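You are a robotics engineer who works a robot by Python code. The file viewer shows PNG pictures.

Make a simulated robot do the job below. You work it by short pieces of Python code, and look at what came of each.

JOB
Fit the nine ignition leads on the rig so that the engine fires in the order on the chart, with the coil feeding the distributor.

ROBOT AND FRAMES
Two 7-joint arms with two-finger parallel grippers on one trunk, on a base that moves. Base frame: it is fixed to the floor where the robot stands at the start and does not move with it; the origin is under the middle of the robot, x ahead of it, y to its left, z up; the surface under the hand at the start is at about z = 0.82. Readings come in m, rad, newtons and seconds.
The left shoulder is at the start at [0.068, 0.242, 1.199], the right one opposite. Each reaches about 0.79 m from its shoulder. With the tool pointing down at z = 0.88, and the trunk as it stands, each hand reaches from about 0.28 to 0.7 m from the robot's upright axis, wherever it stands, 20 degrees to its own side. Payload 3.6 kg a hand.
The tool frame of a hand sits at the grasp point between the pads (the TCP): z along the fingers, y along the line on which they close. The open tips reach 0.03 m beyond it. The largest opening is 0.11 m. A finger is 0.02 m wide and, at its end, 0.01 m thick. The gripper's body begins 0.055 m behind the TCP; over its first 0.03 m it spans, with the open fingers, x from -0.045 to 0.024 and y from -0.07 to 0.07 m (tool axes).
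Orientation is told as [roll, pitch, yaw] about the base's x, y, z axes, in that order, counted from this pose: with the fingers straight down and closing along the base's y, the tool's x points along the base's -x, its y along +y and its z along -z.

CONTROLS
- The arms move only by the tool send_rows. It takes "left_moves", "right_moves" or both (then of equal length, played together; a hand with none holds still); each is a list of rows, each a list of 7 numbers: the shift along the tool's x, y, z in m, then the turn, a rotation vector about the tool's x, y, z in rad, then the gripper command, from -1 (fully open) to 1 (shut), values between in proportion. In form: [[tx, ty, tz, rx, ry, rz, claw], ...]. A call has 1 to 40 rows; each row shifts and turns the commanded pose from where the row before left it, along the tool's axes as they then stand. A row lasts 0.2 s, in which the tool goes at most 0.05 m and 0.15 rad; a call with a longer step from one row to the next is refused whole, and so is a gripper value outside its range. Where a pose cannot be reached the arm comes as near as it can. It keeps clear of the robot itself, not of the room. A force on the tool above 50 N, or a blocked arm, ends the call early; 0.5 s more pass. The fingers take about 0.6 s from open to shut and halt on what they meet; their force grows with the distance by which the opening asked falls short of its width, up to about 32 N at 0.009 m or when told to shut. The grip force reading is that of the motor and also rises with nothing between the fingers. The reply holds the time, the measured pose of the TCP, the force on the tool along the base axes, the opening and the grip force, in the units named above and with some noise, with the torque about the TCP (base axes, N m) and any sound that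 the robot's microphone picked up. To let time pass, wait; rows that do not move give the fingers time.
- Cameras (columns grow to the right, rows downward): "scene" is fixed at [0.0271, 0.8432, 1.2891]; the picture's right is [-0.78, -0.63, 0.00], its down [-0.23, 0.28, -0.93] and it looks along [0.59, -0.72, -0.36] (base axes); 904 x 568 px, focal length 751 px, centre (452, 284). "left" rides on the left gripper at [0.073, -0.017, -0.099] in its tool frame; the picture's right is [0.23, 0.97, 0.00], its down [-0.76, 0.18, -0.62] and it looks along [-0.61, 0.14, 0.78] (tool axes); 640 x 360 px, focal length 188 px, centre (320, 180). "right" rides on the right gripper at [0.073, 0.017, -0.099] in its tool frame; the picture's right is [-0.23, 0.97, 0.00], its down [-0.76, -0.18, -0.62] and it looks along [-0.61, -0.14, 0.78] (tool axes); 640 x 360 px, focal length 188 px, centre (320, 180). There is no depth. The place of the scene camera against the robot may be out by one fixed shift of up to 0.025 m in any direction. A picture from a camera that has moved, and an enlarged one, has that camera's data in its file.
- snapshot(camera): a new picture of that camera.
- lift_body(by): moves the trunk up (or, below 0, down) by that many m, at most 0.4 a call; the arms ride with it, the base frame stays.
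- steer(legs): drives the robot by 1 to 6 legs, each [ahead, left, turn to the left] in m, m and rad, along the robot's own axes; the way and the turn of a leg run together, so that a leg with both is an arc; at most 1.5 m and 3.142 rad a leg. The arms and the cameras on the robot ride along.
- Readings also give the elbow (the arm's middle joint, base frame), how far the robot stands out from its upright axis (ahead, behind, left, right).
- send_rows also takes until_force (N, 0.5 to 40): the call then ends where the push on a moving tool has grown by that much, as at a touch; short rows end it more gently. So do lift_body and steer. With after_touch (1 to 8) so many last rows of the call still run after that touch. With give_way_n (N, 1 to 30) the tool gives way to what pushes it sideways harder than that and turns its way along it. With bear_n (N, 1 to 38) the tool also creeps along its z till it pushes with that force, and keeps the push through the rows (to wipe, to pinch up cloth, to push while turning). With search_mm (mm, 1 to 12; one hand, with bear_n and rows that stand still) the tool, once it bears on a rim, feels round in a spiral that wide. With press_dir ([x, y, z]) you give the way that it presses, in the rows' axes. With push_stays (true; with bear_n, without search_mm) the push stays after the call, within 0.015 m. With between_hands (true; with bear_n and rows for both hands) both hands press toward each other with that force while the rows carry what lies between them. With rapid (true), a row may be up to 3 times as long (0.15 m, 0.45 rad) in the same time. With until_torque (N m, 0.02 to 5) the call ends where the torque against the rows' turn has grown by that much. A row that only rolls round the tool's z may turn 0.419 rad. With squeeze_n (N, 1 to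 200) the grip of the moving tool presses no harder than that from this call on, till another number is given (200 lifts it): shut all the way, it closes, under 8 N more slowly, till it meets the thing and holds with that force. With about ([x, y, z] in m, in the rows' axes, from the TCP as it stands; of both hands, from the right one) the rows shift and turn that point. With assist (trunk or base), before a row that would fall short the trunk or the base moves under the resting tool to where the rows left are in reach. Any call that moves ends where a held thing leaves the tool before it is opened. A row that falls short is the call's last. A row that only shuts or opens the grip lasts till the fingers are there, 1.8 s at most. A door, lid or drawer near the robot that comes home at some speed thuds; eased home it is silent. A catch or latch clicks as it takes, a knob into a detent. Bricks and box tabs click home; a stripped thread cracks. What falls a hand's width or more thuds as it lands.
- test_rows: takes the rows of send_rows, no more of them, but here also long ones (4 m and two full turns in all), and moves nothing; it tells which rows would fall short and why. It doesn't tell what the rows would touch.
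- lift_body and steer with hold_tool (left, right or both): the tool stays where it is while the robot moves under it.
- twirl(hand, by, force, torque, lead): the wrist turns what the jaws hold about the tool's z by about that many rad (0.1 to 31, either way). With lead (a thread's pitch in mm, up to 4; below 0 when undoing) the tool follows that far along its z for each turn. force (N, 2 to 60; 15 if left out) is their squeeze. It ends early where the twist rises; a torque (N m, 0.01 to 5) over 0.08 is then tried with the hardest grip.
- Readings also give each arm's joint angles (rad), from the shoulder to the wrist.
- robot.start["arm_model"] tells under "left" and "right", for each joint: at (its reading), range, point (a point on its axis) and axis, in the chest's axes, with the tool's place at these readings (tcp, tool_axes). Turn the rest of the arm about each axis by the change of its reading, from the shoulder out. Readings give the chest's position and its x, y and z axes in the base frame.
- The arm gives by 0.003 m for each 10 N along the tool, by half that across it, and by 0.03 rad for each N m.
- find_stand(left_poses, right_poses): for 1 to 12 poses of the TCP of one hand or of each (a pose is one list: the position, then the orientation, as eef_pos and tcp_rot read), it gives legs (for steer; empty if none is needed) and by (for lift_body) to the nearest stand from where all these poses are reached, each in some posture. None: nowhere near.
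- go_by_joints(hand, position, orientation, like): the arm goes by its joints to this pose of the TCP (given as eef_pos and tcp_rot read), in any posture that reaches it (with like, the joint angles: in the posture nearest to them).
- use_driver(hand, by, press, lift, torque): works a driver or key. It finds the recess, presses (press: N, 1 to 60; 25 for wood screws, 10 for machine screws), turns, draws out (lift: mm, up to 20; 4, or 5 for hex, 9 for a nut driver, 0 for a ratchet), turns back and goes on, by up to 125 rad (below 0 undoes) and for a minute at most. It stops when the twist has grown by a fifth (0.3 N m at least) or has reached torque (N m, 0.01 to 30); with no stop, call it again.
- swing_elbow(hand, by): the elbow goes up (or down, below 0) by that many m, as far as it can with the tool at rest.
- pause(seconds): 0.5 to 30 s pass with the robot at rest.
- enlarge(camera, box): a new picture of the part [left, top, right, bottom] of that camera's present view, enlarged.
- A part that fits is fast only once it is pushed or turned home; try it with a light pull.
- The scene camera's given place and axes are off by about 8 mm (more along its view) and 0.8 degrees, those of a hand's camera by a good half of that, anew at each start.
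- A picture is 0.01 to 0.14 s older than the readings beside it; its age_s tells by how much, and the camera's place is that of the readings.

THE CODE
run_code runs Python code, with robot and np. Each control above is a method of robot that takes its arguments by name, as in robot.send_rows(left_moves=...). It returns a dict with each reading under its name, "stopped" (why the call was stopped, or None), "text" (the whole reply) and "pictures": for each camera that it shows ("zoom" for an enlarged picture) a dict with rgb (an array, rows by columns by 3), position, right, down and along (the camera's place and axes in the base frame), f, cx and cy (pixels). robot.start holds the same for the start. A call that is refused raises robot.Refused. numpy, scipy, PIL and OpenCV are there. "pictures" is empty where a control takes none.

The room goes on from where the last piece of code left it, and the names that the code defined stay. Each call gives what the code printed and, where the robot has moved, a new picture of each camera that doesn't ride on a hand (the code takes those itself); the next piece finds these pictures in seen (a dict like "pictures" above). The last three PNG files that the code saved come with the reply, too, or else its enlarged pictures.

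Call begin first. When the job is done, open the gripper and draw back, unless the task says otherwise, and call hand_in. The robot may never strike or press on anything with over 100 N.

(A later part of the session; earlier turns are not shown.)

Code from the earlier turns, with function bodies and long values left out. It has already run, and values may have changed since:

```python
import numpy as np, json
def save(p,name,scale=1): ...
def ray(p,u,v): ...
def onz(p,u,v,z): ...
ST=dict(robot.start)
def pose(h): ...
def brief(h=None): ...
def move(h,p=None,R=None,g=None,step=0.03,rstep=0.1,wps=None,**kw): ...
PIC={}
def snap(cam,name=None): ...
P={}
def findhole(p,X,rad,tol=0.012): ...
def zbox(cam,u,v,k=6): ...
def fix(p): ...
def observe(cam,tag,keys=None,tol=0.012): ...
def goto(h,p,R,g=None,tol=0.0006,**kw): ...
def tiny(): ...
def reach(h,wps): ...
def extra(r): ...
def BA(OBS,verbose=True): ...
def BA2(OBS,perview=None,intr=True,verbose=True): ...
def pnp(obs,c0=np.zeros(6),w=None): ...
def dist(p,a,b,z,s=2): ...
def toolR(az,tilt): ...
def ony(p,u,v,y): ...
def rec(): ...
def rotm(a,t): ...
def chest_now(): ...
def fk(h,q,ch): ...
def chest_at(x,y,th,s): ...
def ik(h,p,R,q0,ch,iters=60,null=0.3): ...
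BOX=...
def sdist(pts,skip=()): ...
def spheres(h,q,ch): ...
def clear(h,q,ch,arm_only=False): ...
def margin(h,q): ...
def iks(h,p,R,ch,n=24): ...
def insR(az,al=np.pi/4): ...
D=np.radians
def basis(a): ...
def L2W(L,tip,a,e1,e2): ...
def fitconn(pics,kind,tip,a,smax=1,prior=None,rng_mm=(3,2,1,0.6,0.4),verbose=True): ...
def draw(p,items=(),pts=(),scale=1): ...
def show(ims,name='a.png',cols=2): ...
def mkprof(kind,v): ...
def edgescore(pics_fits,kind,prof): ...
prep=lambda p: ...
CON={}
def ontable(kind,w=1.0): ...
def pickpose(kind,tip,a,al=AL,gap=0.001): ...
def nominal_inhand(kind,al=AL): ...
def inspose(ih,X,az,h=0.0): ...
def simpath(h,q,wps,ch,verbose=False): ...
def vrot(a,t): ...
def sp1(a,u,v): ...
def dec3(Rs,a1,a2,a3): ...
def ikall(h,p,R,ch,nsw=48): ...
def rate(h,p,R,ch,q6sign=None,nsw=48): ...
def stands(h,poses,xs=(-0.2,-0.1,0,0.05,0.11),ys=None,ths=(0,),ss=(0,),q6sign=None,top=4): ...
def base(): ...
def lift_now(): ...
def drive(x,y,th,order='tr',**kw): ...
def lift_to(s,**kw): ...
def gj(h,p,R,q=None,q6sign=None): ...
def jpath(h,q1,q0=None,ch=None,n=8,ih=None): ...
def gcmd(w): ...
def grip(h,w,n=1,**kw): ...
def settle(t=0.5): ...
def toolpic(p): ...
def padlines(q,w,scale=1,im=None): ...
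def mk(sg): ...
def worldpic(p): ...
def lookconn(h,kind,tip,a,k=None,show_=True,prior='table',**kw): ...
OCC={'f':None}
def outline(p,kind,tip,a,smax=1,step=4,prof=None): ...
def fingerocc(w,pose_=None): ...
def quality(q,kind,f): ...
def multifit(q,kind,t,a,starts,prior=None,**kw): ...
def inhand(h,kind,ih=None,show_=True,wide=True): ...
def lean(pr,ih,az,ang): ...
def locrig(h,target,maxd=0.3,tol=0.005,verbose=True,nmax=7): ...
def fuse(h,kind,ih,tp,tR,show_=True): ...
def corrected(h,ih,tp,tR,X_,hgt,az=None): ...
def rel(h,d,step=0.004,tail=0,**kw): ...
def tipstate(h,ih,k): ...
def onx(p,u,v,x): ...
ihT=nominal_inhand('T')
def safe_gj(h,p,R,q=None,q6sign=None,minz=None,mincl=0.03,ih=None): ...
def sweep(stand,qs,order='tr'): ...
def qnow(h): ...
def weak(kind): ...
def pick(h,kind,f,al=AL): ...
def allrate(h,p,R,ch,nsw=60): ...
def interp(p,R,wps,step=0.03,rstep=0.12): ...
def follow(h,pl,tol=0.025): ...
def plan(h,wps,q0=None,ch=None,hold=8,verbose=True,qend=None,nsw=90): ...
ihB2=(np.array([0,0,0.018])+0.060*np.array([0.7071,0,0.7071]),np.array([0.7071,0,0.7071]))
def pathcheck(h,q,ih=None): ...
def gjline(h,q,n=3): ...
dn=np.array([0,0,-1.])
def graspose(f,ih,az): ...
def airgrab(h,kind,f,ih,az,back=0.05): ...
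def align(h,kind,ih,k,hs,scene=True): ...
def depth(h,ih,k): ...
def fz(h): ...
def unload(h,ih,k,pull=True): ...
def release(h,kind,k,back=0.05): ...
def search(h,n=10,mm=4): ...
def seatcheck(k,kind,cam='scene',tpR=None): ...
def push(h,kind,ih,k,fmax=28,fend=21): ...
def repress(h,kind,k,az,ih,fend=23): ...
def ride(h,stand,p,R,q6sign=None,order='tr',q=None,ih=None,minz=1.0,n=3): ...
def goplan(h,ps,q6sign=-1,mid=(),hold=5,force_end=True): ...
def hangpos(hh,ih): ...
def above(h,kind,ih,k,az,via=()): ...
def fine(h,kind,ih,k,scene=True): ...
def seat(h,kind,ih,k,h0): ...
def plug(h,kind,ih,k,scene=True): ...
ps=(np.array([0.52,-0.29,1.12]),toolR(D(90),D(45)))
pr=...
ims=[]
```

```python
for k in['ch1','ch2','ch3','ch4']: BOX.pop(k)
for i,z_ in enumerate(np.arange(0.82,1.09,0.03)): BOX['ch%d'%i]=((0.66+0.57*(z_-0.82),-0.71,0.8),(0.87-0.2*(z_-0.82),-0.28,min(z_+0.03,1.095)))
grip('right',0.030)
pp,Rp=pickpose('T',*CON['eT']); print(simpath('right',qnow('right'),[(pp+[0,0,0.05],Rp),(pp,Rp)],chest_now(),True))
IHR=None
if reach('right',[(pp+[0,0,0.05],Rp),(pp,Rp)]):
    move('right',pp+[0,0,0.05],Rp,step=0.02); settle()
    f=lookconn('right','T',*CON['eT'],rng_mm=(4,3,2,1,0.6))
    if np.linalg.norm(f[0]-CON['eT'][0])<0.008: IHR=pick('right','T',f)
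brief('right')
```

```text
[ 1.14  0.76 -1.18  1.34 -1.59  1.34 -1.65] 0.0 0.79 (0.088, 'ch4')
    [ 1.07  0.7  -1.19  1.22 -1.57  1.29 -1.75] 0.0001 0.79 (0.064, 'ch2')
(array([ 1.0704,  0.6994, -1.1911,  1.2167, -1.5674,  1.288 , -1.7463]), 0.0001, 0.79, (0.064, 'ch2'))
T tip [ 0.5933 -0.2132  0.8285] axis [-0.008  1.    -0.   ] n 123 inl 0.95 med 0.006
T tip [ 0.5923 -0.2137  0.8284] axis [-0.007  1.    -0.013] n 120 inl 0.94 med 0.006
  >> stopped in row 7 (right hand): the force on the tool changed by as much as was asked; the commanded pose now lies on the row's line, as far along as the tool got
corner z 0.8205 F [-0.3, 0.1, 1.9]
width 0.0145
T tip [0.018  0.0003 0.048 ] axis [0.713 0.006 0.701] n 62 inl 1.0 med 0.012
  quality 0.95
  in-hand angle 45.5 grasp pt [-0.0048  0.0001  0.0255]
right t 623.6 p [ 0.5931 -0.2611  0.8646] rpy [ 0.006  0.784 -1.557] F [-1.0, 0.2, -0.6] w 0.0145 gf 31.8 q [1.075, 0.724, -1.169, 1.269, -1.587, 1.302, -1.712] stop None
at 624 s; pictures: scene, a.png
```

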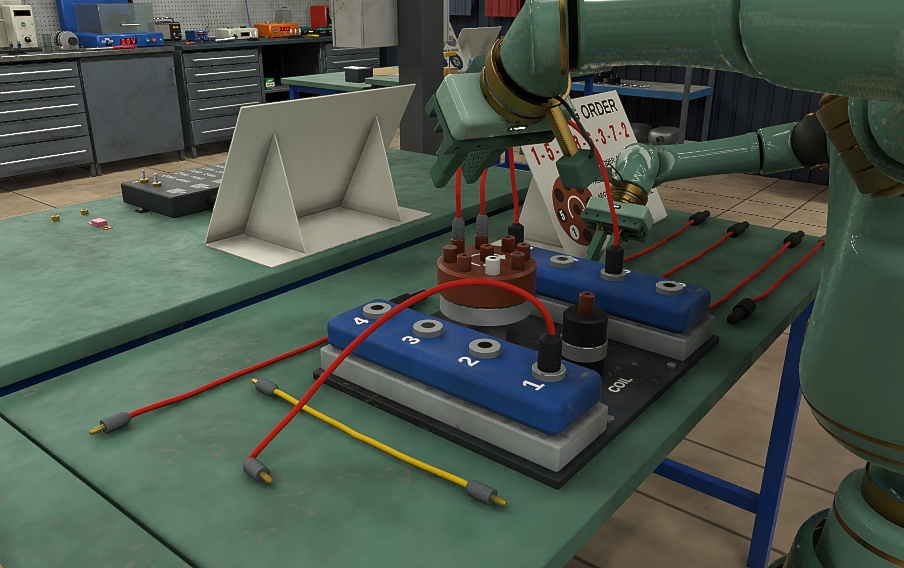

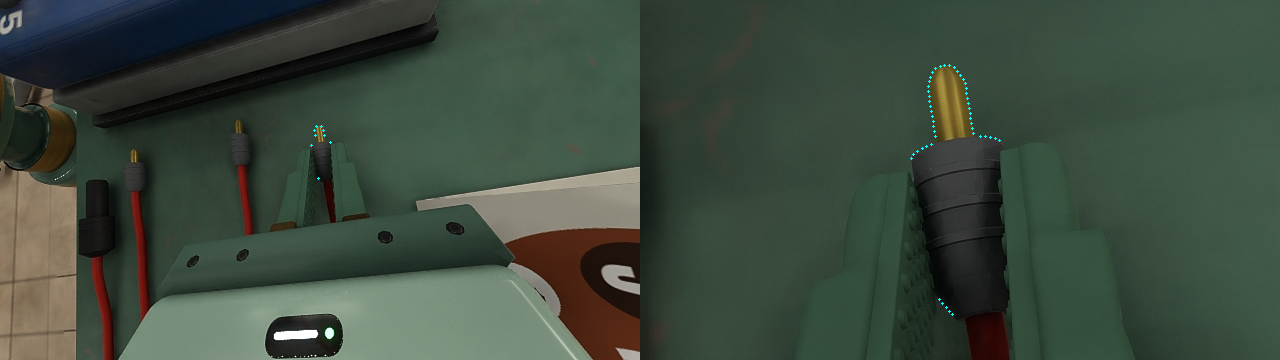

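```python
p0,Rc=pose('right')
wps=[(p0+[-0.01,0,0.10],Rc),(np.array([0.56,-0.30,1.14]),Rc)]
if reach('right',wps): move('right',wps=wps,step=0.02)
lift_to(0.27); brief()
tg=lean(inspose(IHR,(0.48,-0.22,1.52),D(10)),IHR,D(90),D(25))
qe=rate('right',*tg,chest_now(),-1)[1]; print(qe); jpath('right',qe,ih=IHR,n=8); print(pathcheck('right',qe,IHR)); tiny()
```

```text
lift 0.27 None
left t 631.4 p [0.4442 0.308  1.415 ] rpy [ 0.    -0.829 -0.35 ] F [0.0, -0.4, 1.0] w 0.0235 gf 0.1 q [0.559, 1.932, -0.48, 2.244, 1.909, -0.737, 0.396] stop None
right t 631.4 p [ 0.5603 -0.2977  1.4098] rpy [ 0.006  0.789 -1.559] F [0.5, -0.4, -0.5] w 0.0145 gf 32.4 q [1.473, 0.85, -1.15, 1.368, -1.588, 1.785, -1.569] stop None
[ 2.344   0.5393 -1.6059  2.0279  2.2515 -2.1466  1.8003]
   [ 0.56  -0.297  1.409] z [-0.    0.71 -0.71] (0.35, 'A8') tip [ 0.56  -0.25   1.388] [-0.    1.    0.01]
   [ 0.566 -0.213  1.51 ] z [ 0.1   0.92 -0.38] (0.349, 'A8') tip [ 0.574 -0.162  1.509] [0.17 0.9  0.39]
   [ 0.56  -0.159  1.618] z [0.18 0.98 0.01] (0.378, 'A8') tip [ 0.577 -0.114  1.635] [0.43 0.63 0.65]
   [ 0.562 -0.137  1.701] z [0.33 0.9  0.3 ] (0.423, 'A8') tip [ 0.591 -0.102  1.725] [0.75 0.31 0.58]
   [ 0.575 -0.129  1.734] z [0.56 0.75 0.35] (0.457, 'A8') tip [ 0.616 -0.103  1.749] [0.98 0.12 0.18]
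   [ 0.583 -0.125  1.712] z [0.79 0.6  0.15] (0.454, 'A8') tip [ 0.63  -0.106  1.708] [ 0.94  0.03 -0.35]
   [ 0.565 -0.132  1.654] z [ 0.89  0.42 -0.21] (0.425, 'A6b') tip [ 0.608 -0.121  1.629] [ 0.65 -0.07 -0.76]
   [ 0.518 -0.159  1.595] z [ 0.83  0.15 -0.54] (0.411, 'A6b') tip [ 0.55  -0.16   1.555] [ 0.28 -0.22 -0.93]
   [ 0.459 -0.204  1.564] z [ 0.7  -0.19 -0.69] (0.397, 'A6b') tip [ 0.48 -0.22  1.52] [-0.   -0.42 -0.91]
(1.388, (0.345, 'A8'), 0.368)
at 632 s; pictures: scene, z.png
```

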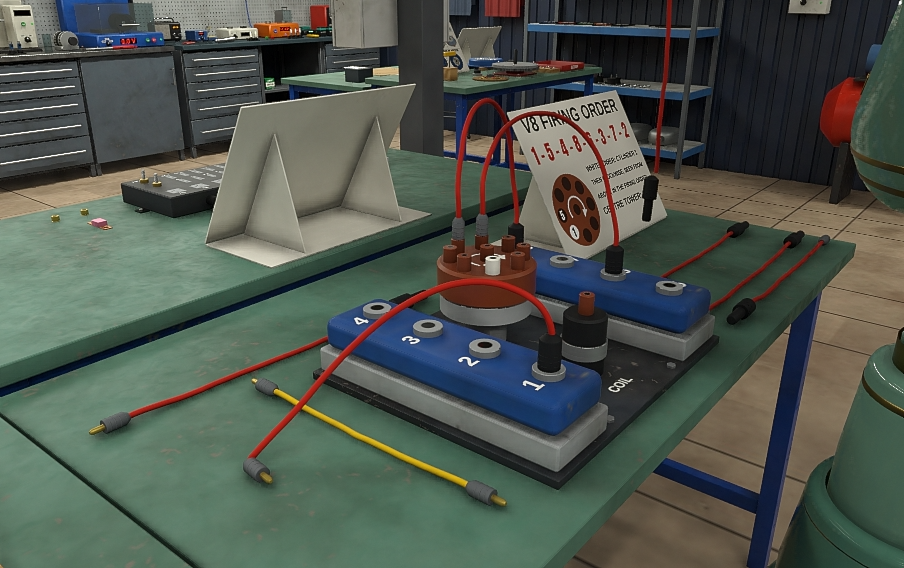

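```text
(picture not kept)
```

```python
tg=lean(inspose(IHR,(0.50,-0.20,1.60),D(10)),IHR,D(90),D(25))
qe=rate('right',*tg,chest_now(),-1)[1]; print(qe,pathcheck('right',qe,IHR))
if gjline('right',qe,5):
    settle(2); brief()
    print(sweep((-0.08,0.27,0),{'left':qnow('left'),'right':qnow('right')}))
save(snap('left'),'a.png')
```

```text
[ 2.4482  0.4141 -1.5991  1.6991  2.343  -2.1766  1.6086] (1.388, (0.348, 'A8'), 0.393)
posture differs [ 2.6   0.45 -1.98  1.64  1.66 -0.99  0.96] [ 2.25  0.5  -1.51  1.63  1.56 -1.38  0.97]
left t 648.4 p [0.4426 0.3085 1.4162] rpy [ 0.002 -0.829 -0.35 ] F [0.9, 0.1, -0.3] w 0.0235 gf 0.1 q [0.559, 1.932, -0.485, 2.246, 1.904, -0.733, 0.398] stop None
right t 648.4 p [ 0.478  -0.1838  1.6459] rpy [-0.55  -0.637  0.539] F [-0.8, 0.3, 0.0] w 0.0145 gf 32.2 q [2.436, 0.414, -1.581, 1.7, 2.349, -2.201, 1.628] stop None
{'left': (0.137, 'scam'), 'right': (0.47, 'A6b')}
at 649 s; pictures: scene, a.png
```

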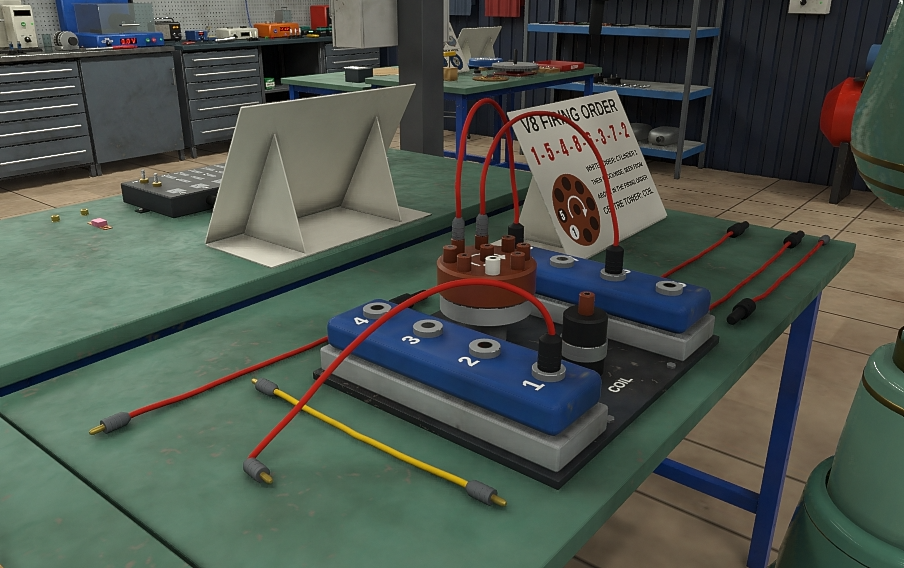

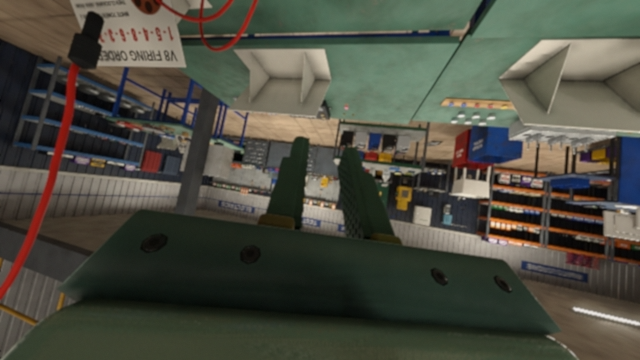

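```python
def both(lp,rp,xs,ys,ths,ss,top=6):
    out=[]
    for x in xs:
      for y in ys:
        for th in ths:
          for s in ss:
            ch=chest_at(x,y,D(th),s); a=[rate('left',*p_,ch,-1,24) for p_ in lp]+[rate('right',*p_,ch,-1,24) for p_ in rp]
            if all(v is not None for v in a): out.append((min(v[0] for v in a),(x,y,th,s),[(v[0],v[2],v[3]) for v in a]))
    out.sort(key=lambda t:-t[0])
    for o in out[:top]: print(o)
for az in(-45,-70,-90):
    print(az); both([inspose(ihB2,P['w4'],D(az),-0.04)],[inspose(IHR,P['t4'],D(0),-0.016),inspose(IHR,(0.60,0.14,1.36),D(0))],(-0.05,0,0.05,0.1),(0.15,0.22,0.3),(-15,0,15),(0.05,0.12),top=3)
tiny()
```

```text
-45
(0.47, (0.1, 0.3, -15, 0.12), [(0.47, 0.54, 0.047), (0.52, 0.43, 0.064), (1.03, 0.8, 0.266)])
(0.46, (0.05, 0.3, -15, 0.12), [(0.46, 0.37, 0.049), (0.57, 0.49, 0.057), (0.93, 0.71, 0.274)])
(0.45, (0.1, 0.3, -15, 0.05), [(0.45, 0.51, 0.045), (0.5, 0.45, 0.051), (0.94, 0.72, 0.189)])
-70
(0.51, (0.1, 0.3, -15, 0.12), [(0.51, 0.51, 0.051), (0.52, 0.43, 0.064), (1.03, 0.8, 0.266)])
(0.5, (0.1, 0.3, -15, 0.05), [(0.54, 0.62, 0.053), (0.5, 0.45, 0.051), (0.94, 0.72, 0.189)])
(0.49, (0.05, 0.3, -15, 0.12), [(0.49, 0.4, 0.049), (0.57, 0.49, 0.057), (0.93, 0.71, 0.274)])
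-90
(0.57, (0.05, 0.3, -15, 0.12), [(0.6, 0.63, 0.06), (0.57, 0.49, 0.057), (0.93, 0.71, 0.274)])
(0.55, (0.1, 0.3, 0, 0.12), [(0.55, 0.44, 0.058), (0.56, 0.6, 0.056), (1.01, 0.78, 0.229)])
(0.52, (0.1, 0.3, -15, 0.12), [(0.75, 0.77, 0.075), (0.52, 0.43, 0.064), (1.03, 0.8, 0.266)])
at 649 s; pictures: z.png
```

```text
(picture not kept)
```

```python
st=(0.05,0.28,-10); print(sweep(st,{'left':qnow('left'),'right':qnow('right')}))
drive(*st); brief()
tg=lean(inspose(IHR,(0.58,0.17,1.55),D(0)),IHR,D(90),D(15))
goplan('right',tg)
goplan('left',inspose(ihB2,(0.62,0.45,1.17),D(-85)))
lift_to(0.10); grip('left',0.056); settle(20); brief(); print(hangpos('right',IHR))
pl_=worldpic(snap('left')); S=fix(snap('scene')); save(pl_,'a.png',1.5)
```

```text
{'left': (0.131, 'scam'), 'right': (0.425, 'A6b')}
base [ 0.0462  0.2703 -0.167 ] None
left t 657.6 p [0.4989 0.5875 1.4156] rpy [ 0.001 -0.831 -0.523] F [-0.1, 0.7, 0.1] w 0.0235 gf 0.1 q [0.559, 1.932, -0.485, 2.246, 1.904, -0.733, 0.398] stop None
right t 657.6 p [0.4466 0.098  1.6464] rpy [-0.549 -0.637  0.364] F [0.3, 0.4, 0.5] w 0.0145 gf 32.1 q [2.435, 0.414, -1.581, 1.7, 2.349, -2.201, 1.627] stop None
plan cost 0.7 min margin 0.51 clear (0.425, 'A6b') end [ 2.15  0.14 -1.52  1.36  1.94 -1.95  1.55] 0.54
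followed in 1 steps
plan cost 1.9 min margin 0.27 clear (0.081, 'scam') end [ 0.78  0.66 -0.39  1.28  2.09 -1.86 -0.5 ] 0.77
followed in 2 steps
lift 0.1 None
left t 688.0 p [0.6198 0.4614 1.0721] rpy [ 0.002 -0.785 -1.486] F [1.0, -0.3, 0.2] w 0.0556 gf 0.1 q [0.838, 0.81, -0.56, 1.405, 2.171, -1.677, -0.538] stop None
right t 688.0 p [0.5598 0.1823 1.4244] rpy [-0.374 -0.754  0.262] F [0.7, 1.2, -1.1] w 0.0145 gf 31.6 q [2.302, 0.159, -1.606, 1.44, 2.011, -1.888, 1.587] stop None
[0.5812 0.1702 1.3794]
at 689 s; pictures: scene, a.png
```

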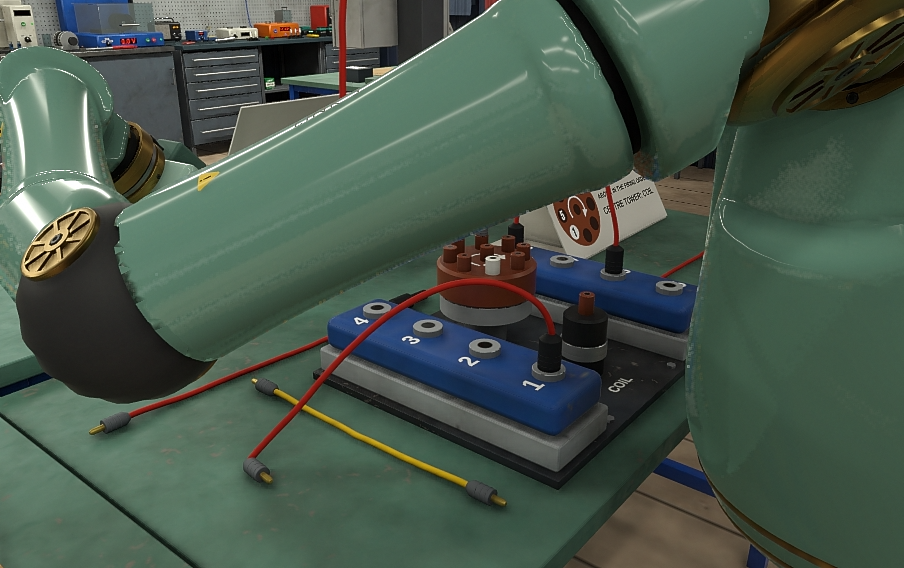

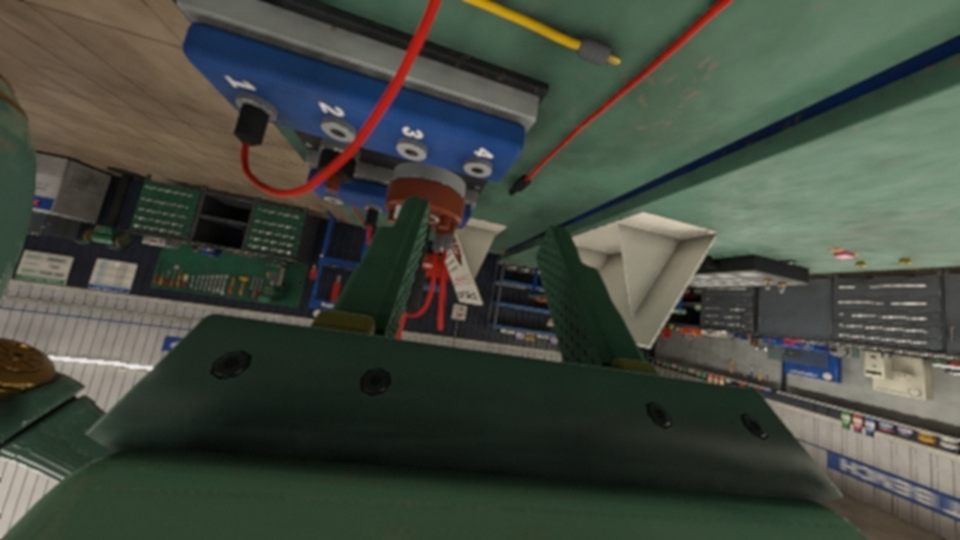

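```python
def planx(r1,r2):
    A=np.c_[r1[1][:2],-r2[1][:2]]; t=np.linalg.solve(A,(r2[0]-r1[0])[:2]); return r1[0]+t[0]*r1[1]
c_=planx(ray(S,343,90),ray(pl_,402/1.5,328/1.5)); print(c_)
X_=np.r_[c_[:2],hangpos('right',IHR)[2]-0.375]
u=np.array([np.cos(D(-85)),np.sin(D(-85)),0]); pg,Rg=graspose((X_,dn),ihB2,D(-85))
if reach('left',[(pg-0.11*u,Rg)]): move('left',pg-0.11*u,Rg,step=0.02); settle(1)
OCC['f']=fingerocc(ST['left_width'],pose('left')); f=lookconn('left','B',X_,dn,prior=lambda t,a: (a-dn)*2,rng_mm=(10,8,6,4,3,2,1,0.6)); OCC['f']=None
```

```text
[0.5898 0.3187 1.1971]
B tip [0.5811 0.3786 1.0244] axis [-0.023  0.409 -0.912] n 144 inl 0.58 med 0.126
at 697 s; pictures: scene, a.png
```

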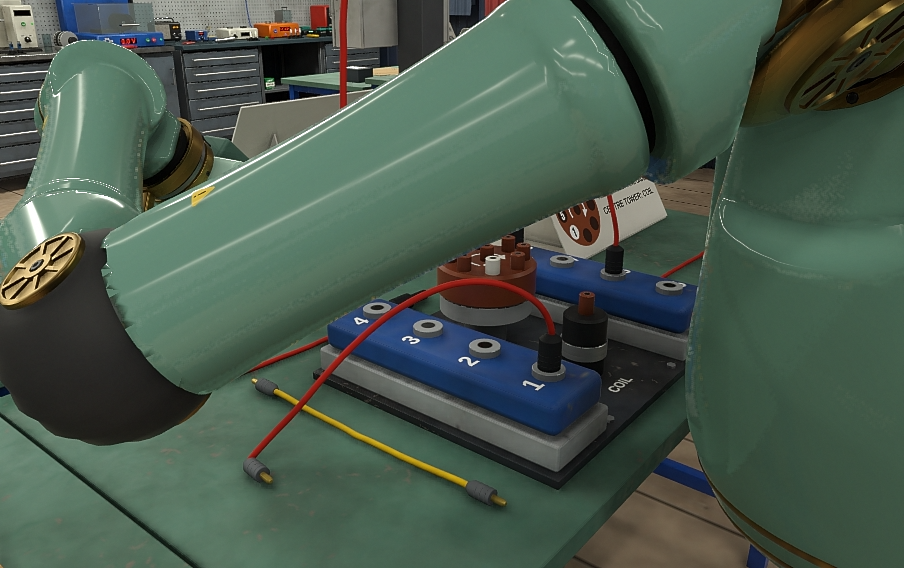

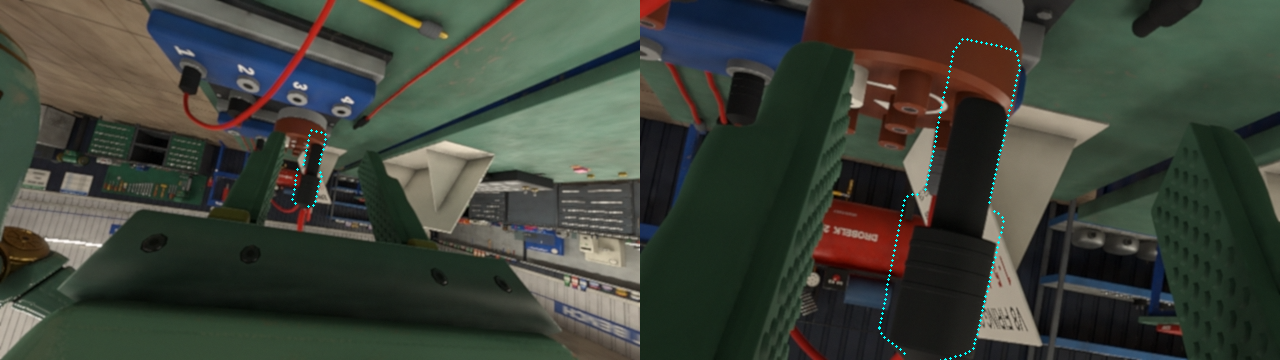

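```python
q=PIC['last']; X_=ony(q,342,101,0.319); print(X_)
OCC['f']=fingerocc(ST['left_width'],pose('left')); f=lookconn('left','B',X_,dn,prior=lambda t,a: (a-dn)*4,rng_mm=(3,2,1,0.6)); OCC['f']=None
print(quality(PIC['last'],'B',f))
```

```text
[0.5921 0.319  1.0189]
B tip [0.5921 0.3218 1.0227] axis [ 0.043  0.033 -0.999] n 153 inl 0.91 med 0.116
0.9212190508842468
at 702 s; pictures: a.png
```

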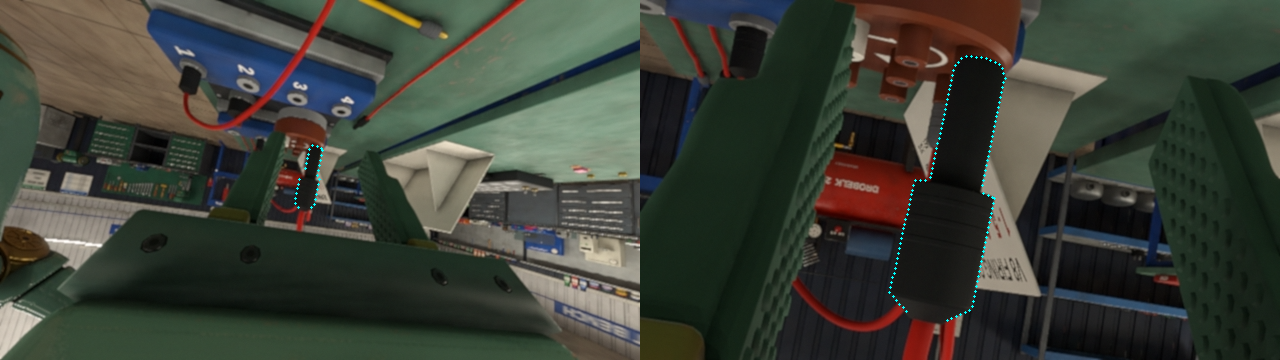

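```python
IH=airgrab('left','B',f,ihB2,D(-85)); brief()
if IH is not None:
    ps=inspose(IHR,(0.56,0.13,1.15),D(0))
    if reach('right',[ps]): move('right',*ps,step=0.02)
    print(clear('right',qnow('right'),chest_now()))
    goplan('left',inspose(IH,P['w4'],D(-85),0.035),mid=[inspose(IH,(0.64,0.26,0.98),D(-85))]); brief()
    print(simpath('left',qnow('left'),[inspose(IH,P['w4'],D(-85),-0.04)],chest_now()))
```

```text
B tip [0.5922 0.3301 1.0233] axis [ 0.039  0.045 -0.998] n 157 inl 0.92 med 0.131
width 0.0232
B tip [ 0.0402 -0.0003  0.0661] axis [0.698 0.001 0.716] n 105 inl 0.88 med 0.125
  quality 0.91
  in-hand angle 44.2 grasp pt [-0.0003 -0.0003  0.0245]
left t 715.4 p [0.5891 0.3402 1.0978] rpy [ 0.059 -0.745 -1.524] F [-0.1, 1.3, -0.1] w 0.0232 gf 31.4 q [0.916, 0.674, -0.703, 1.665, 1.911, -1.566, -0.202] stop None
right t 715.4 p [0.56   0.1822 1.4243] rpy [-0.373 -0.755  0.262] F [0.0, 0.5, 0.4] w 0.0145 gf 32.3 q [2.302, 0.159, -1.606, 1.442, 2.011, -1.888, 1.587] stop None
(0.086, 'A6b')
plan cost 0.2 min margin 0.79 clear (0.079, 'arch1') end [ 1.24  0.43 -1.3   1.11  2.07 -1.09 -0.59] 0.79
followed in 2 steps
left t 722.2 p [0.6444 0.2438 1.0248] rpy [-0.001 -0.775 -1.485] F [-0.3, -0.1, 0.5] w 0.0232 gf 32.2 q [1.227, 0.431, -1.279, 1.115, 2.063, -1.1, -0.588] stop None
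right t 722.2 p [0.5365 0.1294 1.1977] rpy [-0.012 -0.794  0.006] F [-0.5, -0.6, -1.0] w 0.0145 gf 32.2 q [1.899, 0.499, -1.756, 2.025, 1.401, -1.545, 1.955] stop None
(array([ 1.0996,  0.3312, -1.2225,  0.913 ,  2.0339, -1.0514, -0.7925]), 0.0001, 0.71, (0.036, 'arch1'))
at 723 s; pictures: scene, a.png
```

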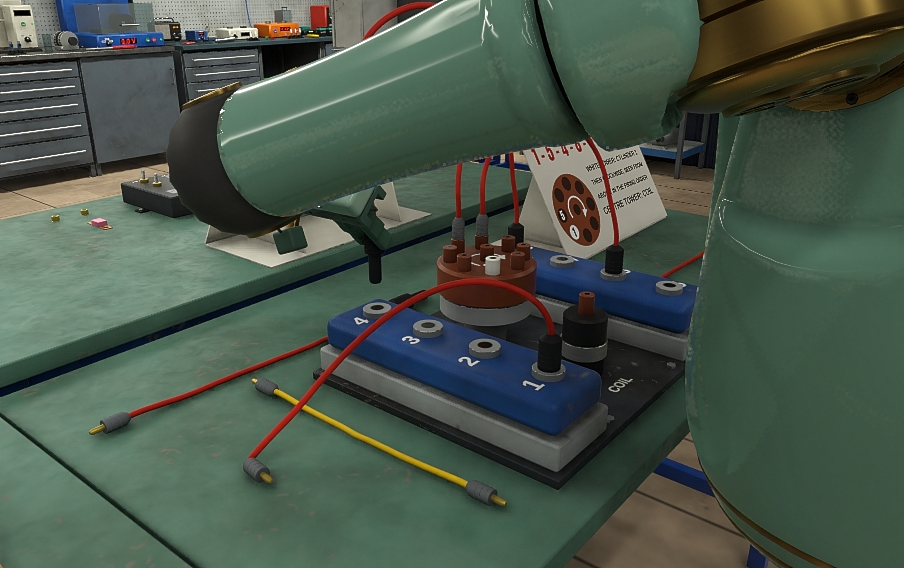

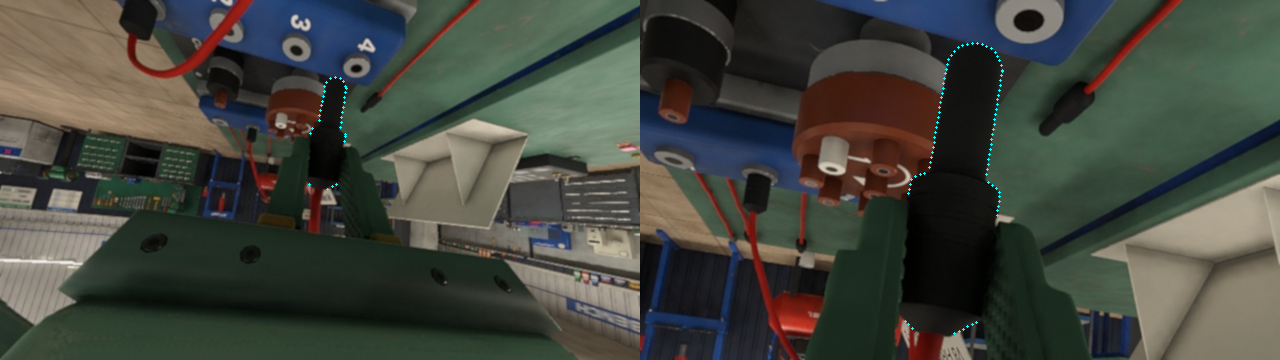

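```python
settle(); IH=inhand('left','B',IH,show_=False)
(tp,tR),ks=locrig('left','w4'); IH=fuse('left','B',IH,tp,tR); print(IH); imf=PIC['fuse']
rel('right',[0,0,-0.03],step=0.02)
if abs(IH[0][2]-0.065)<0.005 and plug('left','B',IH,'w4'):
    rel('left',[0.0,0.06,0.06],step=0.02); settle(); show([imf,seatcheck('w4','B')])
```

```text
B tip [ 0.0401 -0.0002  0.0662] axis [0.701 0.001 0.713] n 105 inl 0.86 med 0.089
  quality 0.93
  in-hand angle 44.5 grasp pt [-0.0005 -0.0003  0.0249]
    w4 score 0.71 r 1.027 res 0.009 off [-0.0014  0.0008  0.    ] True
  locrig ['w4', 't4', 't1'] d [ 1.5 -0.6  0.3  1.6  1.3  1.5] maxres 0.9
  fuse: slide 0.08 mm, left over [-0.14  0.23] J [0.45 0.27] quality 0.7
(array([ 0.0401, -0.0002,  0.0663]), array([0.7008, 0.0012, 0.7133]))
    w4 score 0.71 r 1.027 res 0.009 off [-0.0015  0.0007  0.    ] True
  locrig ['w4', 't4', 't1'] d [ 1.5 -0.6  0.3  1.6  1.1  1.6] maxres 0.9
tip-hole [ 0.9  0.  35. ] axis [-0.001  0.003 -1.   ]
  fuse: slide 0.02 mm, left over [-0.14  0.24] J [0.45 0.27] quality 0.7
    w4 score 0.64 r 1.023 res 0.007 off [-0.0005  0.0001  0.    ] True
  locrig ['w4', 'w3'] d [ 0.7 -0.7 -0.5 -0.2  1.   1.4] maxres 0.1
tip-hole [ 0.4 -0.9 14.4] axis [-0.001  0.001 -1.   ]
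    w4 score 0.51 r 1.017 res 0.016 off [-0.0003  0.0003  0.    ] True
  locrig ['w4', 'w3'] d [ 0.4 -0.6 -0.2 -0.2  0.7  0.9] maxres 0.1
final tip-hole [ 0.4 -0.3 10.8] [-0.     0.001 -1.   ]
tip-hole [-1.   0.2 -9.7] F [2.2, -2.8, 0.4] T [-0.2, -0.2, 0.04] w 0.0232
   d 14.9 F [2.5, -2.2, 2.4]
   d 21.3 F [2.5, -2.7, 4.6]
   d 25.1 F [0.6, -1.5, 16.3]
   d 34.9 F [1.2, -2.0, 12.1]
   d 37.4 F [-0.9, -0.8, 10.5]
  >> heard: snap
   d 39.0 F [2.2, 0.6, 12.1]
   d 39.1 F [-1.3, -0.3, 18.8]
   d 39.1 F [0.6, 0.2, 25.2]
snap True
tip-hole [  0.5  -0.5 -39.1] F [4.0, -5.1, -2.1] T [-0.18, -0.16, 0.02] w 0.0232
w4 scene gap mm -0.02 quality 1.0
at 753 s; pictures: scene, a.png
```

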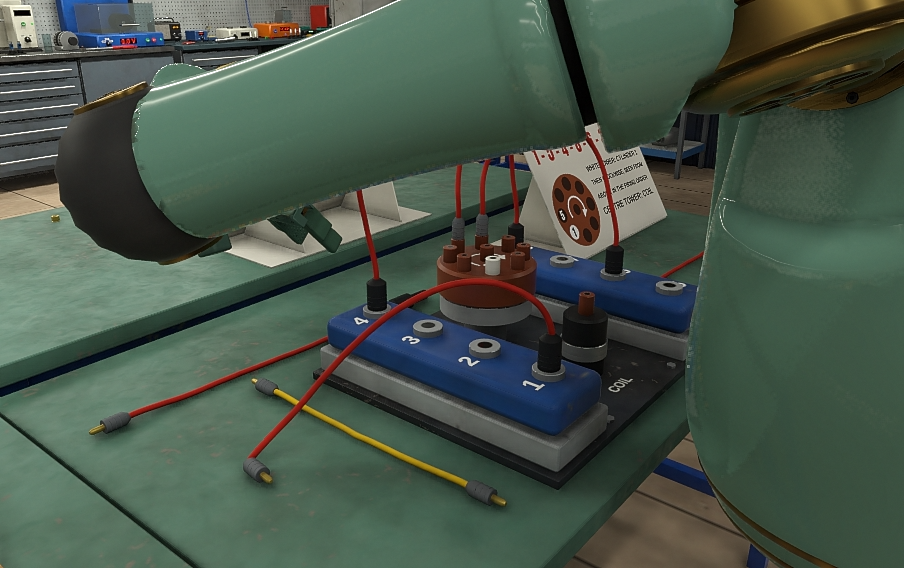

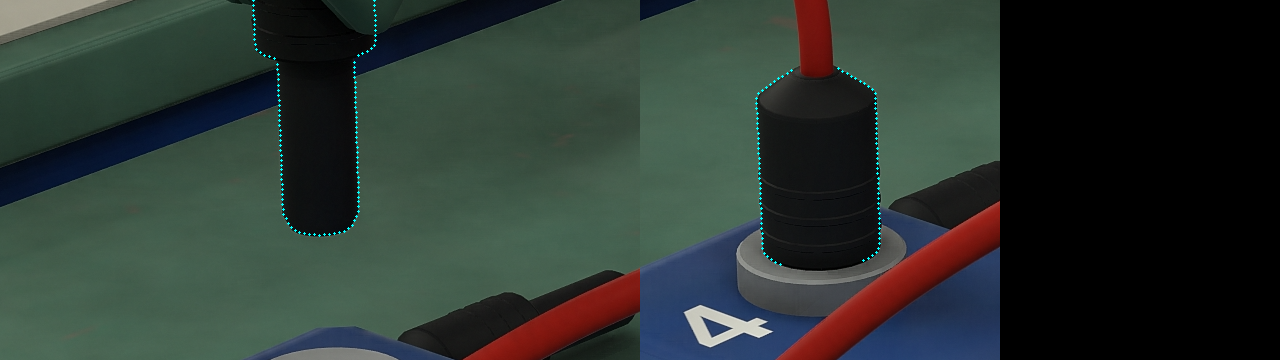

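```python
rel('left',[-0.04,0.06,0.20],step=0.03)
def overtower(h,ih,k,az,back=0.05,scene=True):
    u=np.array([np.cos(az),np.sin(az),0])
    wps=[inspose(ih,P[k]-back*u,az,0.035),inspose(ih,P[k],az,0.022)]
    print(simpath(h,qnow(h),wps+[inspose(ih,P[k],az,-0.016)],chest_now()))
    if not above(h,'T',ih,k,az,via=wps[:1]): return None
    ih=inhand(h,'T',ih,show_=False); ims=[draw(snap(h)),draw(PIC['ih'],[('T',*ih)])]
    (tp,tR),ks=locrig(h,k); print('tip-hole',((tp+tR@ih[0]-P[k])*1000).round(1))
    if scene: fuse(h,'T',ih,tp,tR); ims+=[PIC['fuse'],PIC['hole']]
    show(ims); return ih
IHR=overtower('right',IHR,'t4',D(0)); brief('right')
```

```text
(array([ 1.4147,  0.4229, -1.8087,  1.6053,  0.8301, -1.1788,  1.7744]), 0.0001, 0.51, (0.015, 'A6b'))
T tip [0.0176 0.0004 0.0485] axis [0.704 0.012 0.71 ] n 60 inl 1.0 med 0.013
  quality 1.0
  in-hand angle 44.8 grasp pt [-0.005   0.      0.0258]
    t4 score 0.08 r 0.999 res 0.016 off [ 0.0019 -0.0006  0.    ] False
  locrig ['t5', 'tc', 't1', 't3', 't2', 't7', 'w7'] d [ 0.1  0.4 -1.1  0.4 -1.2 -0.9] maxres 0.3
tip-hole [-3.8 -0.3 18.2]
  fuse: slide -0.51 mm, left over [0.01 0.05] J [-0.65  0.16] quality 0.5
right t 759.3 p [0.5985 0.1048 1.0358] rpy [-0.005 -0.788  0.007] F [-0.1, -1.0, -0.6] w 0.0145 gf 32.2 q [1.539, 0.443, -1.868, 1.689, 0.925, -1.199, 1.813] stop None
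at 759 s; pictures: scene, a.png
```

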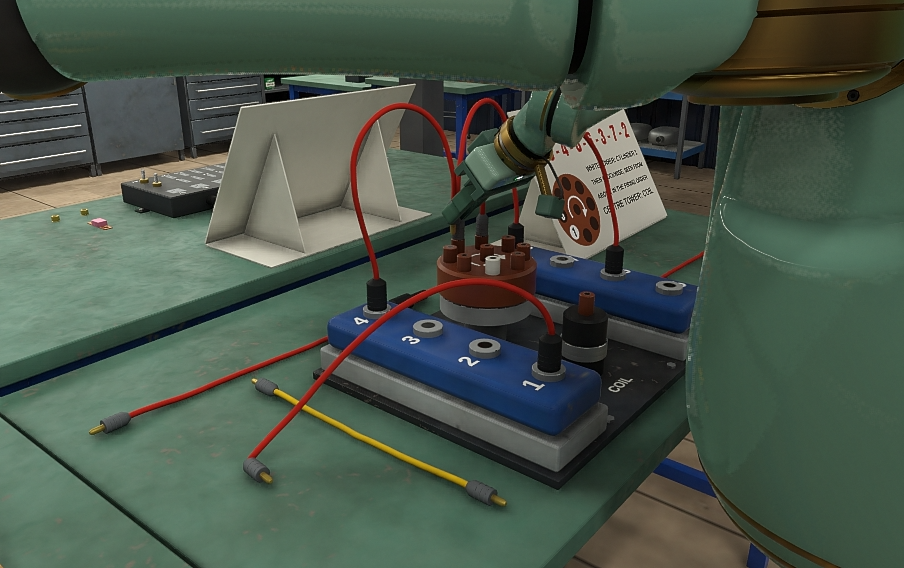

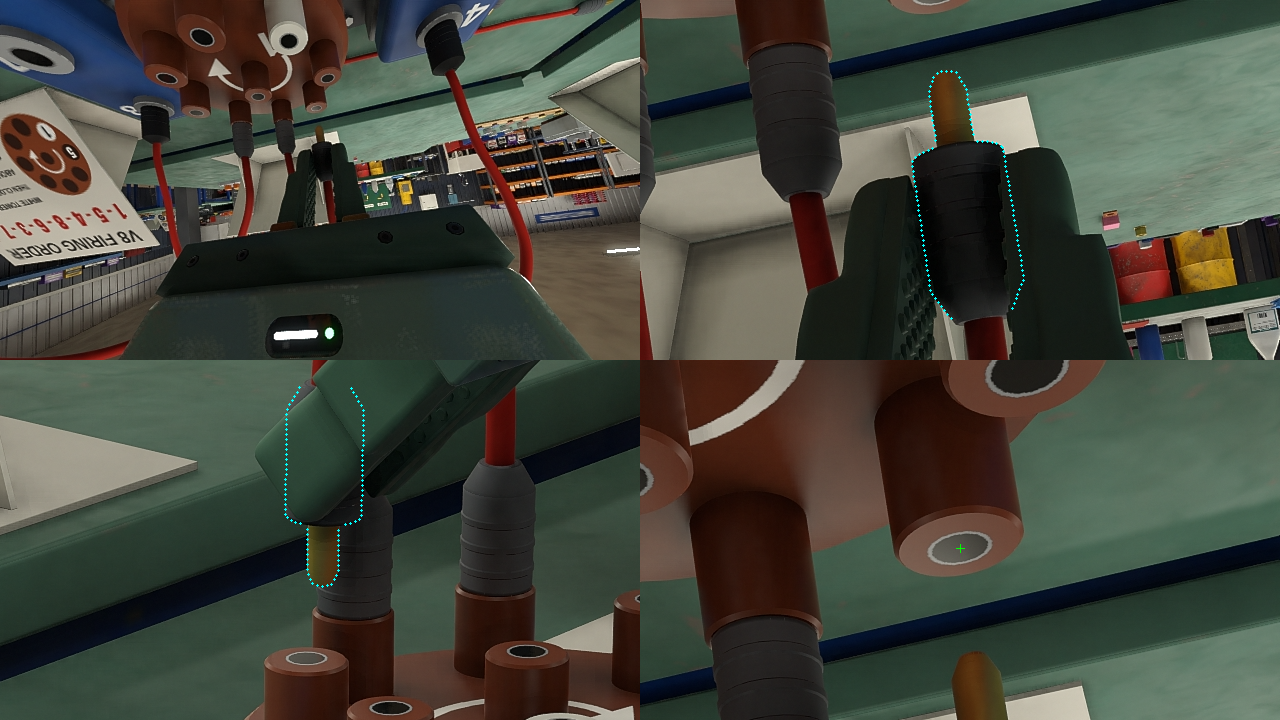

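```python
if plug('right','T',IHR,'t4'):
    rel('right',[-0.07,0.0,0.06],step=0.02); show([seatcheck('t4','T')])
```

```text
t4 score 0.08 r 0.999 res 0.016 off [ 0.0019 -0.0006  0.    ] False
  locrig ['t5', 'tc', 't1', 't3', 't2', 't7', 'w7'] d [ 0.1  0.4 -1.1  0.5 -1.2 -0.9] maxres 0.3
tip-hole [-3.8 -0.3 18.2] axis [ 0.008  0.009 -1.   ]
  fuse: slide -0.5 mm, left over [0.02 0.06] J [-0.65  0.16] quality 0.5
    t4 score 0.03 r 0.996 res 0.016 off [0.0022 0.0006 0.    ] False
  locrig ['t5', 'tc', 't1', 't3', 't2', 't7'] d [-0.8 -0.7 -0.7  0.4  0.9 -2.3] maxres 0.3
tip-hole [ 2.  -0.1 12.6] axis [ 0.001  0.004 -1.   ]
    t4 score 0.11 r 0.929 res 0.209 off [0.0136 0.0022 0.    ] False
  locrig ['t5', 'tc', 't1', 't3', 't2', 't7'] d [ 0.7 -0.4 -1.1  0.8  0.1 -0.6] maxres 0.3
final tip-hole [ 1.5 -0.1  7.6] [ 0.006 -0.003 -1.   ]
  >> stopped in row 5 (right hand): the force on the tool changed by as much as was asked; the commanded pose now lies on the row's line, as far along as the tool got
tip-hole [ 0.1  1.3 -2.7] F [-0.1, -1.4, -0.4] T [-0.06, 0.02, -0.06] w 0.0145
on the rim
  >> the right tool went since the first touch: [0.0, 0.0003, -0.005]
  >> stopped in row 3 (right hand): it sank and bears again, or is held from two sides; the commanded pose is now the measured one
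tip-hole [ -0.3   0.7 -10.2] F [-1.5, -2.3, 1.0] T [-0.12, 0.06, -0.1] w 0.0145
   d 10.2 F [-3.7, -3.3, 6.6]
   d 9.9 F [-5.5, -4.3, 12.3]
  >> heard: snap
   d 14.4 F [-3.9, -3.2, 11.2]
   d 15.5 F [-4.7, -2.3, 16.2]
  >> stopped in row 3 (right hand): the force on the tool changed by as much as was asked; the commanded pose now lies on the row's line, as far along as the tool got
   d 15.6 F [-2.1, -0.9, 3.7]
snap True
tip-hole [ -0.7   1.1 -16.8] F [-2.5, -0.6, -3.5] T [0.01, 0.23, -0.02] w 0.0145
t4 scene gap mm -0.09 quality 0.75
at 781 s; pictures: scene, a.png
```

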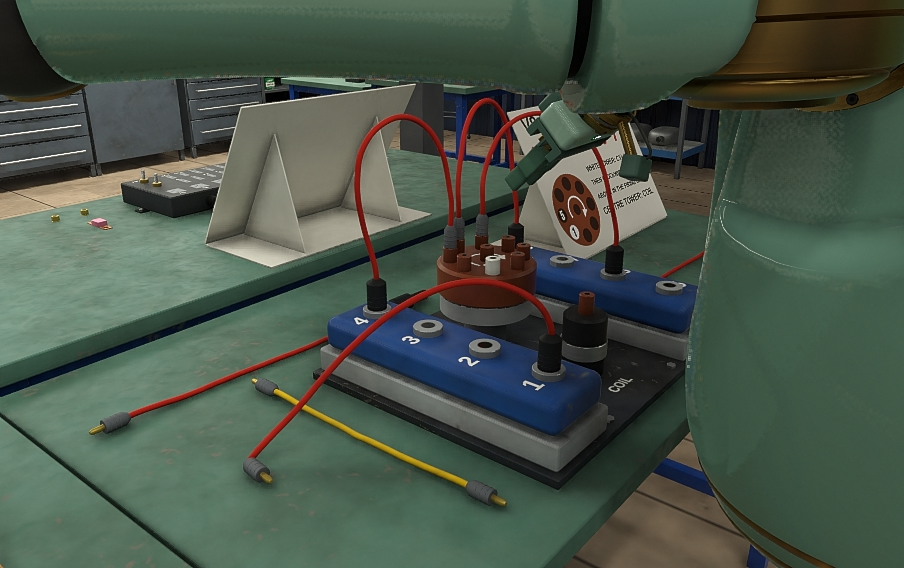

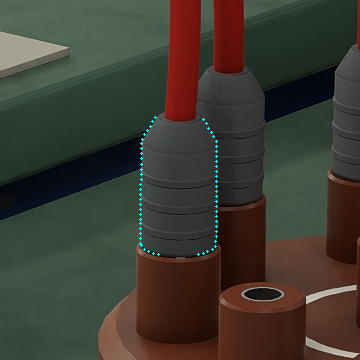

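```python
BOX['A4']=((0.61,0.09,0.8),(0.675,0.28,1.19))
rel('right',[-0.06,0.0,0.06],step=0.03)
lift_to(0.22); brief()
goplan('left',(np.array([0.45,0.52,1.38]),insR(D(-30))))
st=(0.02,-0.10,0); print(sweep(st,{'left':qnow('left'),'right':qnow('right')},'rt'))
if min(sweep(st,{'left':qnow('left'),'right':qnow('right')},'rt').values())[0]>0.04:
    drive(*st,order='rt'); brief()
    ps=(np.array([0.50,-0.28,1.22]),toolR(D(90),D(45))); qe=rate('right',*ps,chest_now(),1)[1]; print(qe,pathcheck('right',qe)); jpath('right',qe,n=6)
tiny()
```

```text
lift 0.22 None
left t 784.3 p [0.6016 0.3991 1.3683] rpy [ 0.006 -0.776 -1.489] F [-0.6, 0.2, -0.3] w 0.0407 gf 0.1 q [1.368, 0.82, -0.937, 1.464, 2.388, -1.707, -0.173] stop None
right t 784.3 p [0.4367 0.1074 1.2743] rpy [-0.03  -0.792  0.019] F [-1.1, 0.5, 0.1] w 0.0236 gf 0.1 q [1.592, 0.66, -1.613, 2.368, 1.346, -1.876, 2.157] stop None
plan cost 12.8 min margin 0.04 clear (0.048, 'scam') end [ 1.29  1.62 -0.85  2.47  1.88 -1.34  0.96] 0.04
followed in 2 steps
{'left': (0.011, 'scam'), 'right': (0.141, 'A6b')}
at 787 s; pictures: scene, z.png
```

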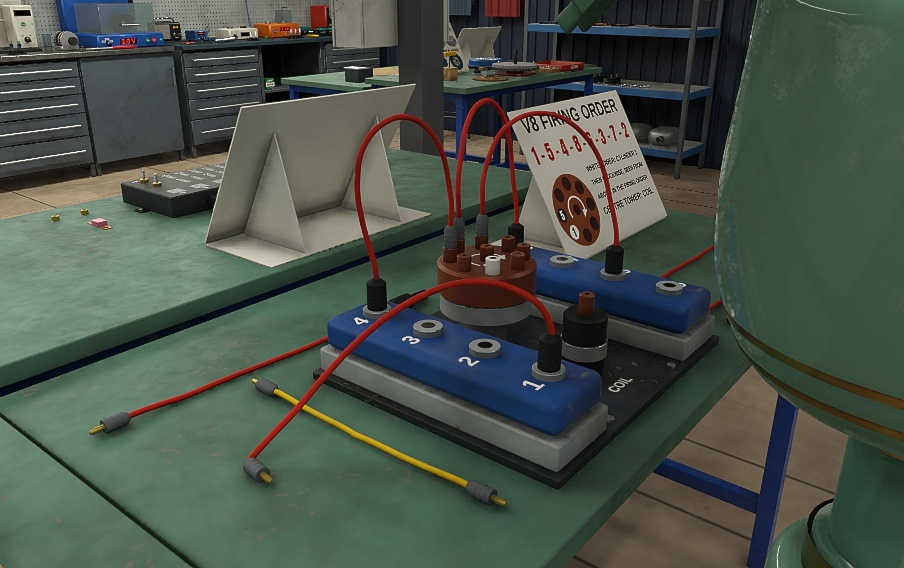

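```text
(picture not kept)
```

```python
sw=sweep(st,{'left':qnow('left'),'right':qnow('right')},'tr'); print(sw)
if min(sw.values())[0]>0.04:
    drive(*st,order='tr'); brief()
    goplan('left',(np.array([0.45,0.30,1.42]),insR(D(-30))))
    ps=(np.array([0.50,-0.28,1.24]),toolR(D(90),D(45))); qe=rate('right',*ps,chest_now(),1)[1]; print(qe,pathcheck('right',qe)); jpath('right',qe,n=6)
tiny()
```

```text
{'left': (0.052, 'scam'), 'right': (0.156, 'A6b')}
base [ 0.0221 -0.0843  0.003 ] None
left t 790.4 p [0.3791 0.2269 1.3799] rpy [ 0.005 -0.784 -0.359] F [-0.3, 0.6, 0.0] w 0.0407 gf 0.0 q [1.161, 1.632, -0.731, 2.475, 1.874, -1.332, 0.96] stop None
right t 790.4 p [ 0.4359 -0.1826  1.2773] rpy [-0.03  -0.794  0.19 ] F [1.1, -0.2, 0.2] w 0.0236 gf 0.1 q [1.576, 0.66, -1.599, 2.368, 1.347, -1.887, 2.155] stop None
plan cost 4.0 min margin 0.04 clear (0.248, 'scam') end [ 0.93  1.45 -0.39  1.98  2.17 -1.54  0.45] 0.54
followed in 1 steps
[ 1.3756  0.9509 -1.3681  1.5871 -1.412   1.3797 -1.474 ] (1.219, (0.157, 'A6b'), 0.347)
   [ 0.434 -0.181  1.277] z [ 0.71  0.11 -0.7 ] (0.161, 'A6b')
   [ 0.494 -0.141  1.319] z [ 0.79  0.39 -0.47] (0.158, 'A6b')
   [ 0.531 -0.121  1.378] z [ 0.77  0.63 -0.14] (0.16, 'A6b')
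   [ 0.534 -0.119  1.41 ] z [0.58 0.81 0.05] (0.175, 'A6b')
   [ 0.521 -0.135  1.387] z [ 0.34  0.94 -0.03] (0.162, 'A6b')
   [ 0.51  -0.185  1.318] z [ 0.15  0.92 -0.35] (0.195, 'A6b')
   [ 0.5  -0.28  1.24] z [ 0.    0.71 -0.71] (0.233, 'A8')
at 792 s; pictures: scene, z.png
```

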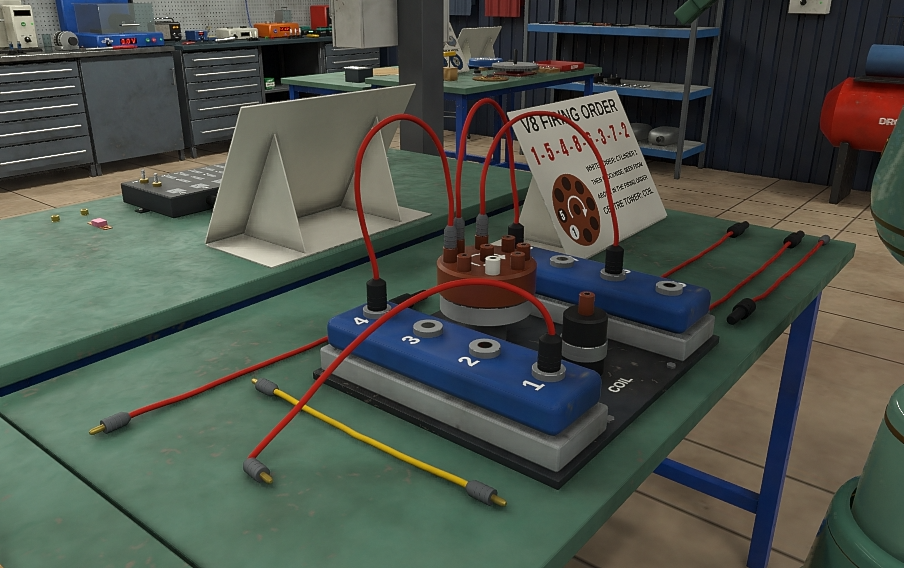

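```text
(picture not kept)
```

```python
def fetch(h,kind,key,w=0.030):
    grip(h,w)
    pp,Rp=pickpose(kind,*CON[key]); sp=simpath(h,qnow(h),[(pp+[0,0,0.05],Rp),(pp,Rp)],chest_now()); print(sp)
    if sp[3][0]<0.02 or not reach(h,[(pp+[0,0,0.05],Rp),(pp,Rp)]): return None
    move(h,pp+[0,0,0.05],Rp,step=0.02); settle()
    OCC['f']=fingerocc(ST[h+'_width'],pose(h))
    try: f=lookconn(h,kind,*CON[key],rng_mm=(4,3,2,1,0.6))
    finally: OCC['f']=None
    if np.linalg.norm(f[0]-CON[key][0])>0.008: print('moved?'); return None
    return pick(h,kind,f)
if gjline('right',qe,4):
    lift_to(0.02); print(clear('left',qnow('left'),chest_now()))
    IHR=fetch('right','T','fT'); brief()
```

```text
lift 0.02 None
(0.186, 'arch1')
(array([ 0.9491,  0.7434, -1.2017,  1.4429, -1.6245,  1.1013, -1.5178]), 0.0001, 0.78, (0.104, 'table'))
T tip [ 0.5126 -0.1841  0.8287] axis [ 0.023  1.    -0.   ] n 123 inl 0.91 med 0.015
T tip [ 0.5132 -0.1848  0.8279] axis [ 0.022  1.    -0.015] n 120 inl 0.93 med 0.007
corner z 0.8193 F [0.2, 0.4, 0.3]
width 0.0146
T tip [0.0188 0.0002 0.0483] axis [0.709 0.002 0.705] n 63 inl 1.0 med 0.003
  quality 0.94
  in-hand angle 45.2 grasp pt [-0.0039  0.0002  0.0258]
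left t 811.8 p [0.4492 0.2998 1.2335] rpy [ 0.005 -0.784 -0.525] F [-0.3, 0.3, -0.1] w 0.0407 gf 0.0 q [0.955, 1.646, -0.356, 2.072, 2.262, -1.393, 0.389] stop None
right t 811.8 p [ 0.5125 -0.2299  0.8621] rpy [ 0.002  0.787 -1.596] F [-0.5, -0.5, -0.6] w 0.0146 gf 32.3 q [0.955, 0.759, -1.183, 1.482, -1.644, 1.117, -1.487] stop None
at 812 s; pictures: scene, a.png
```

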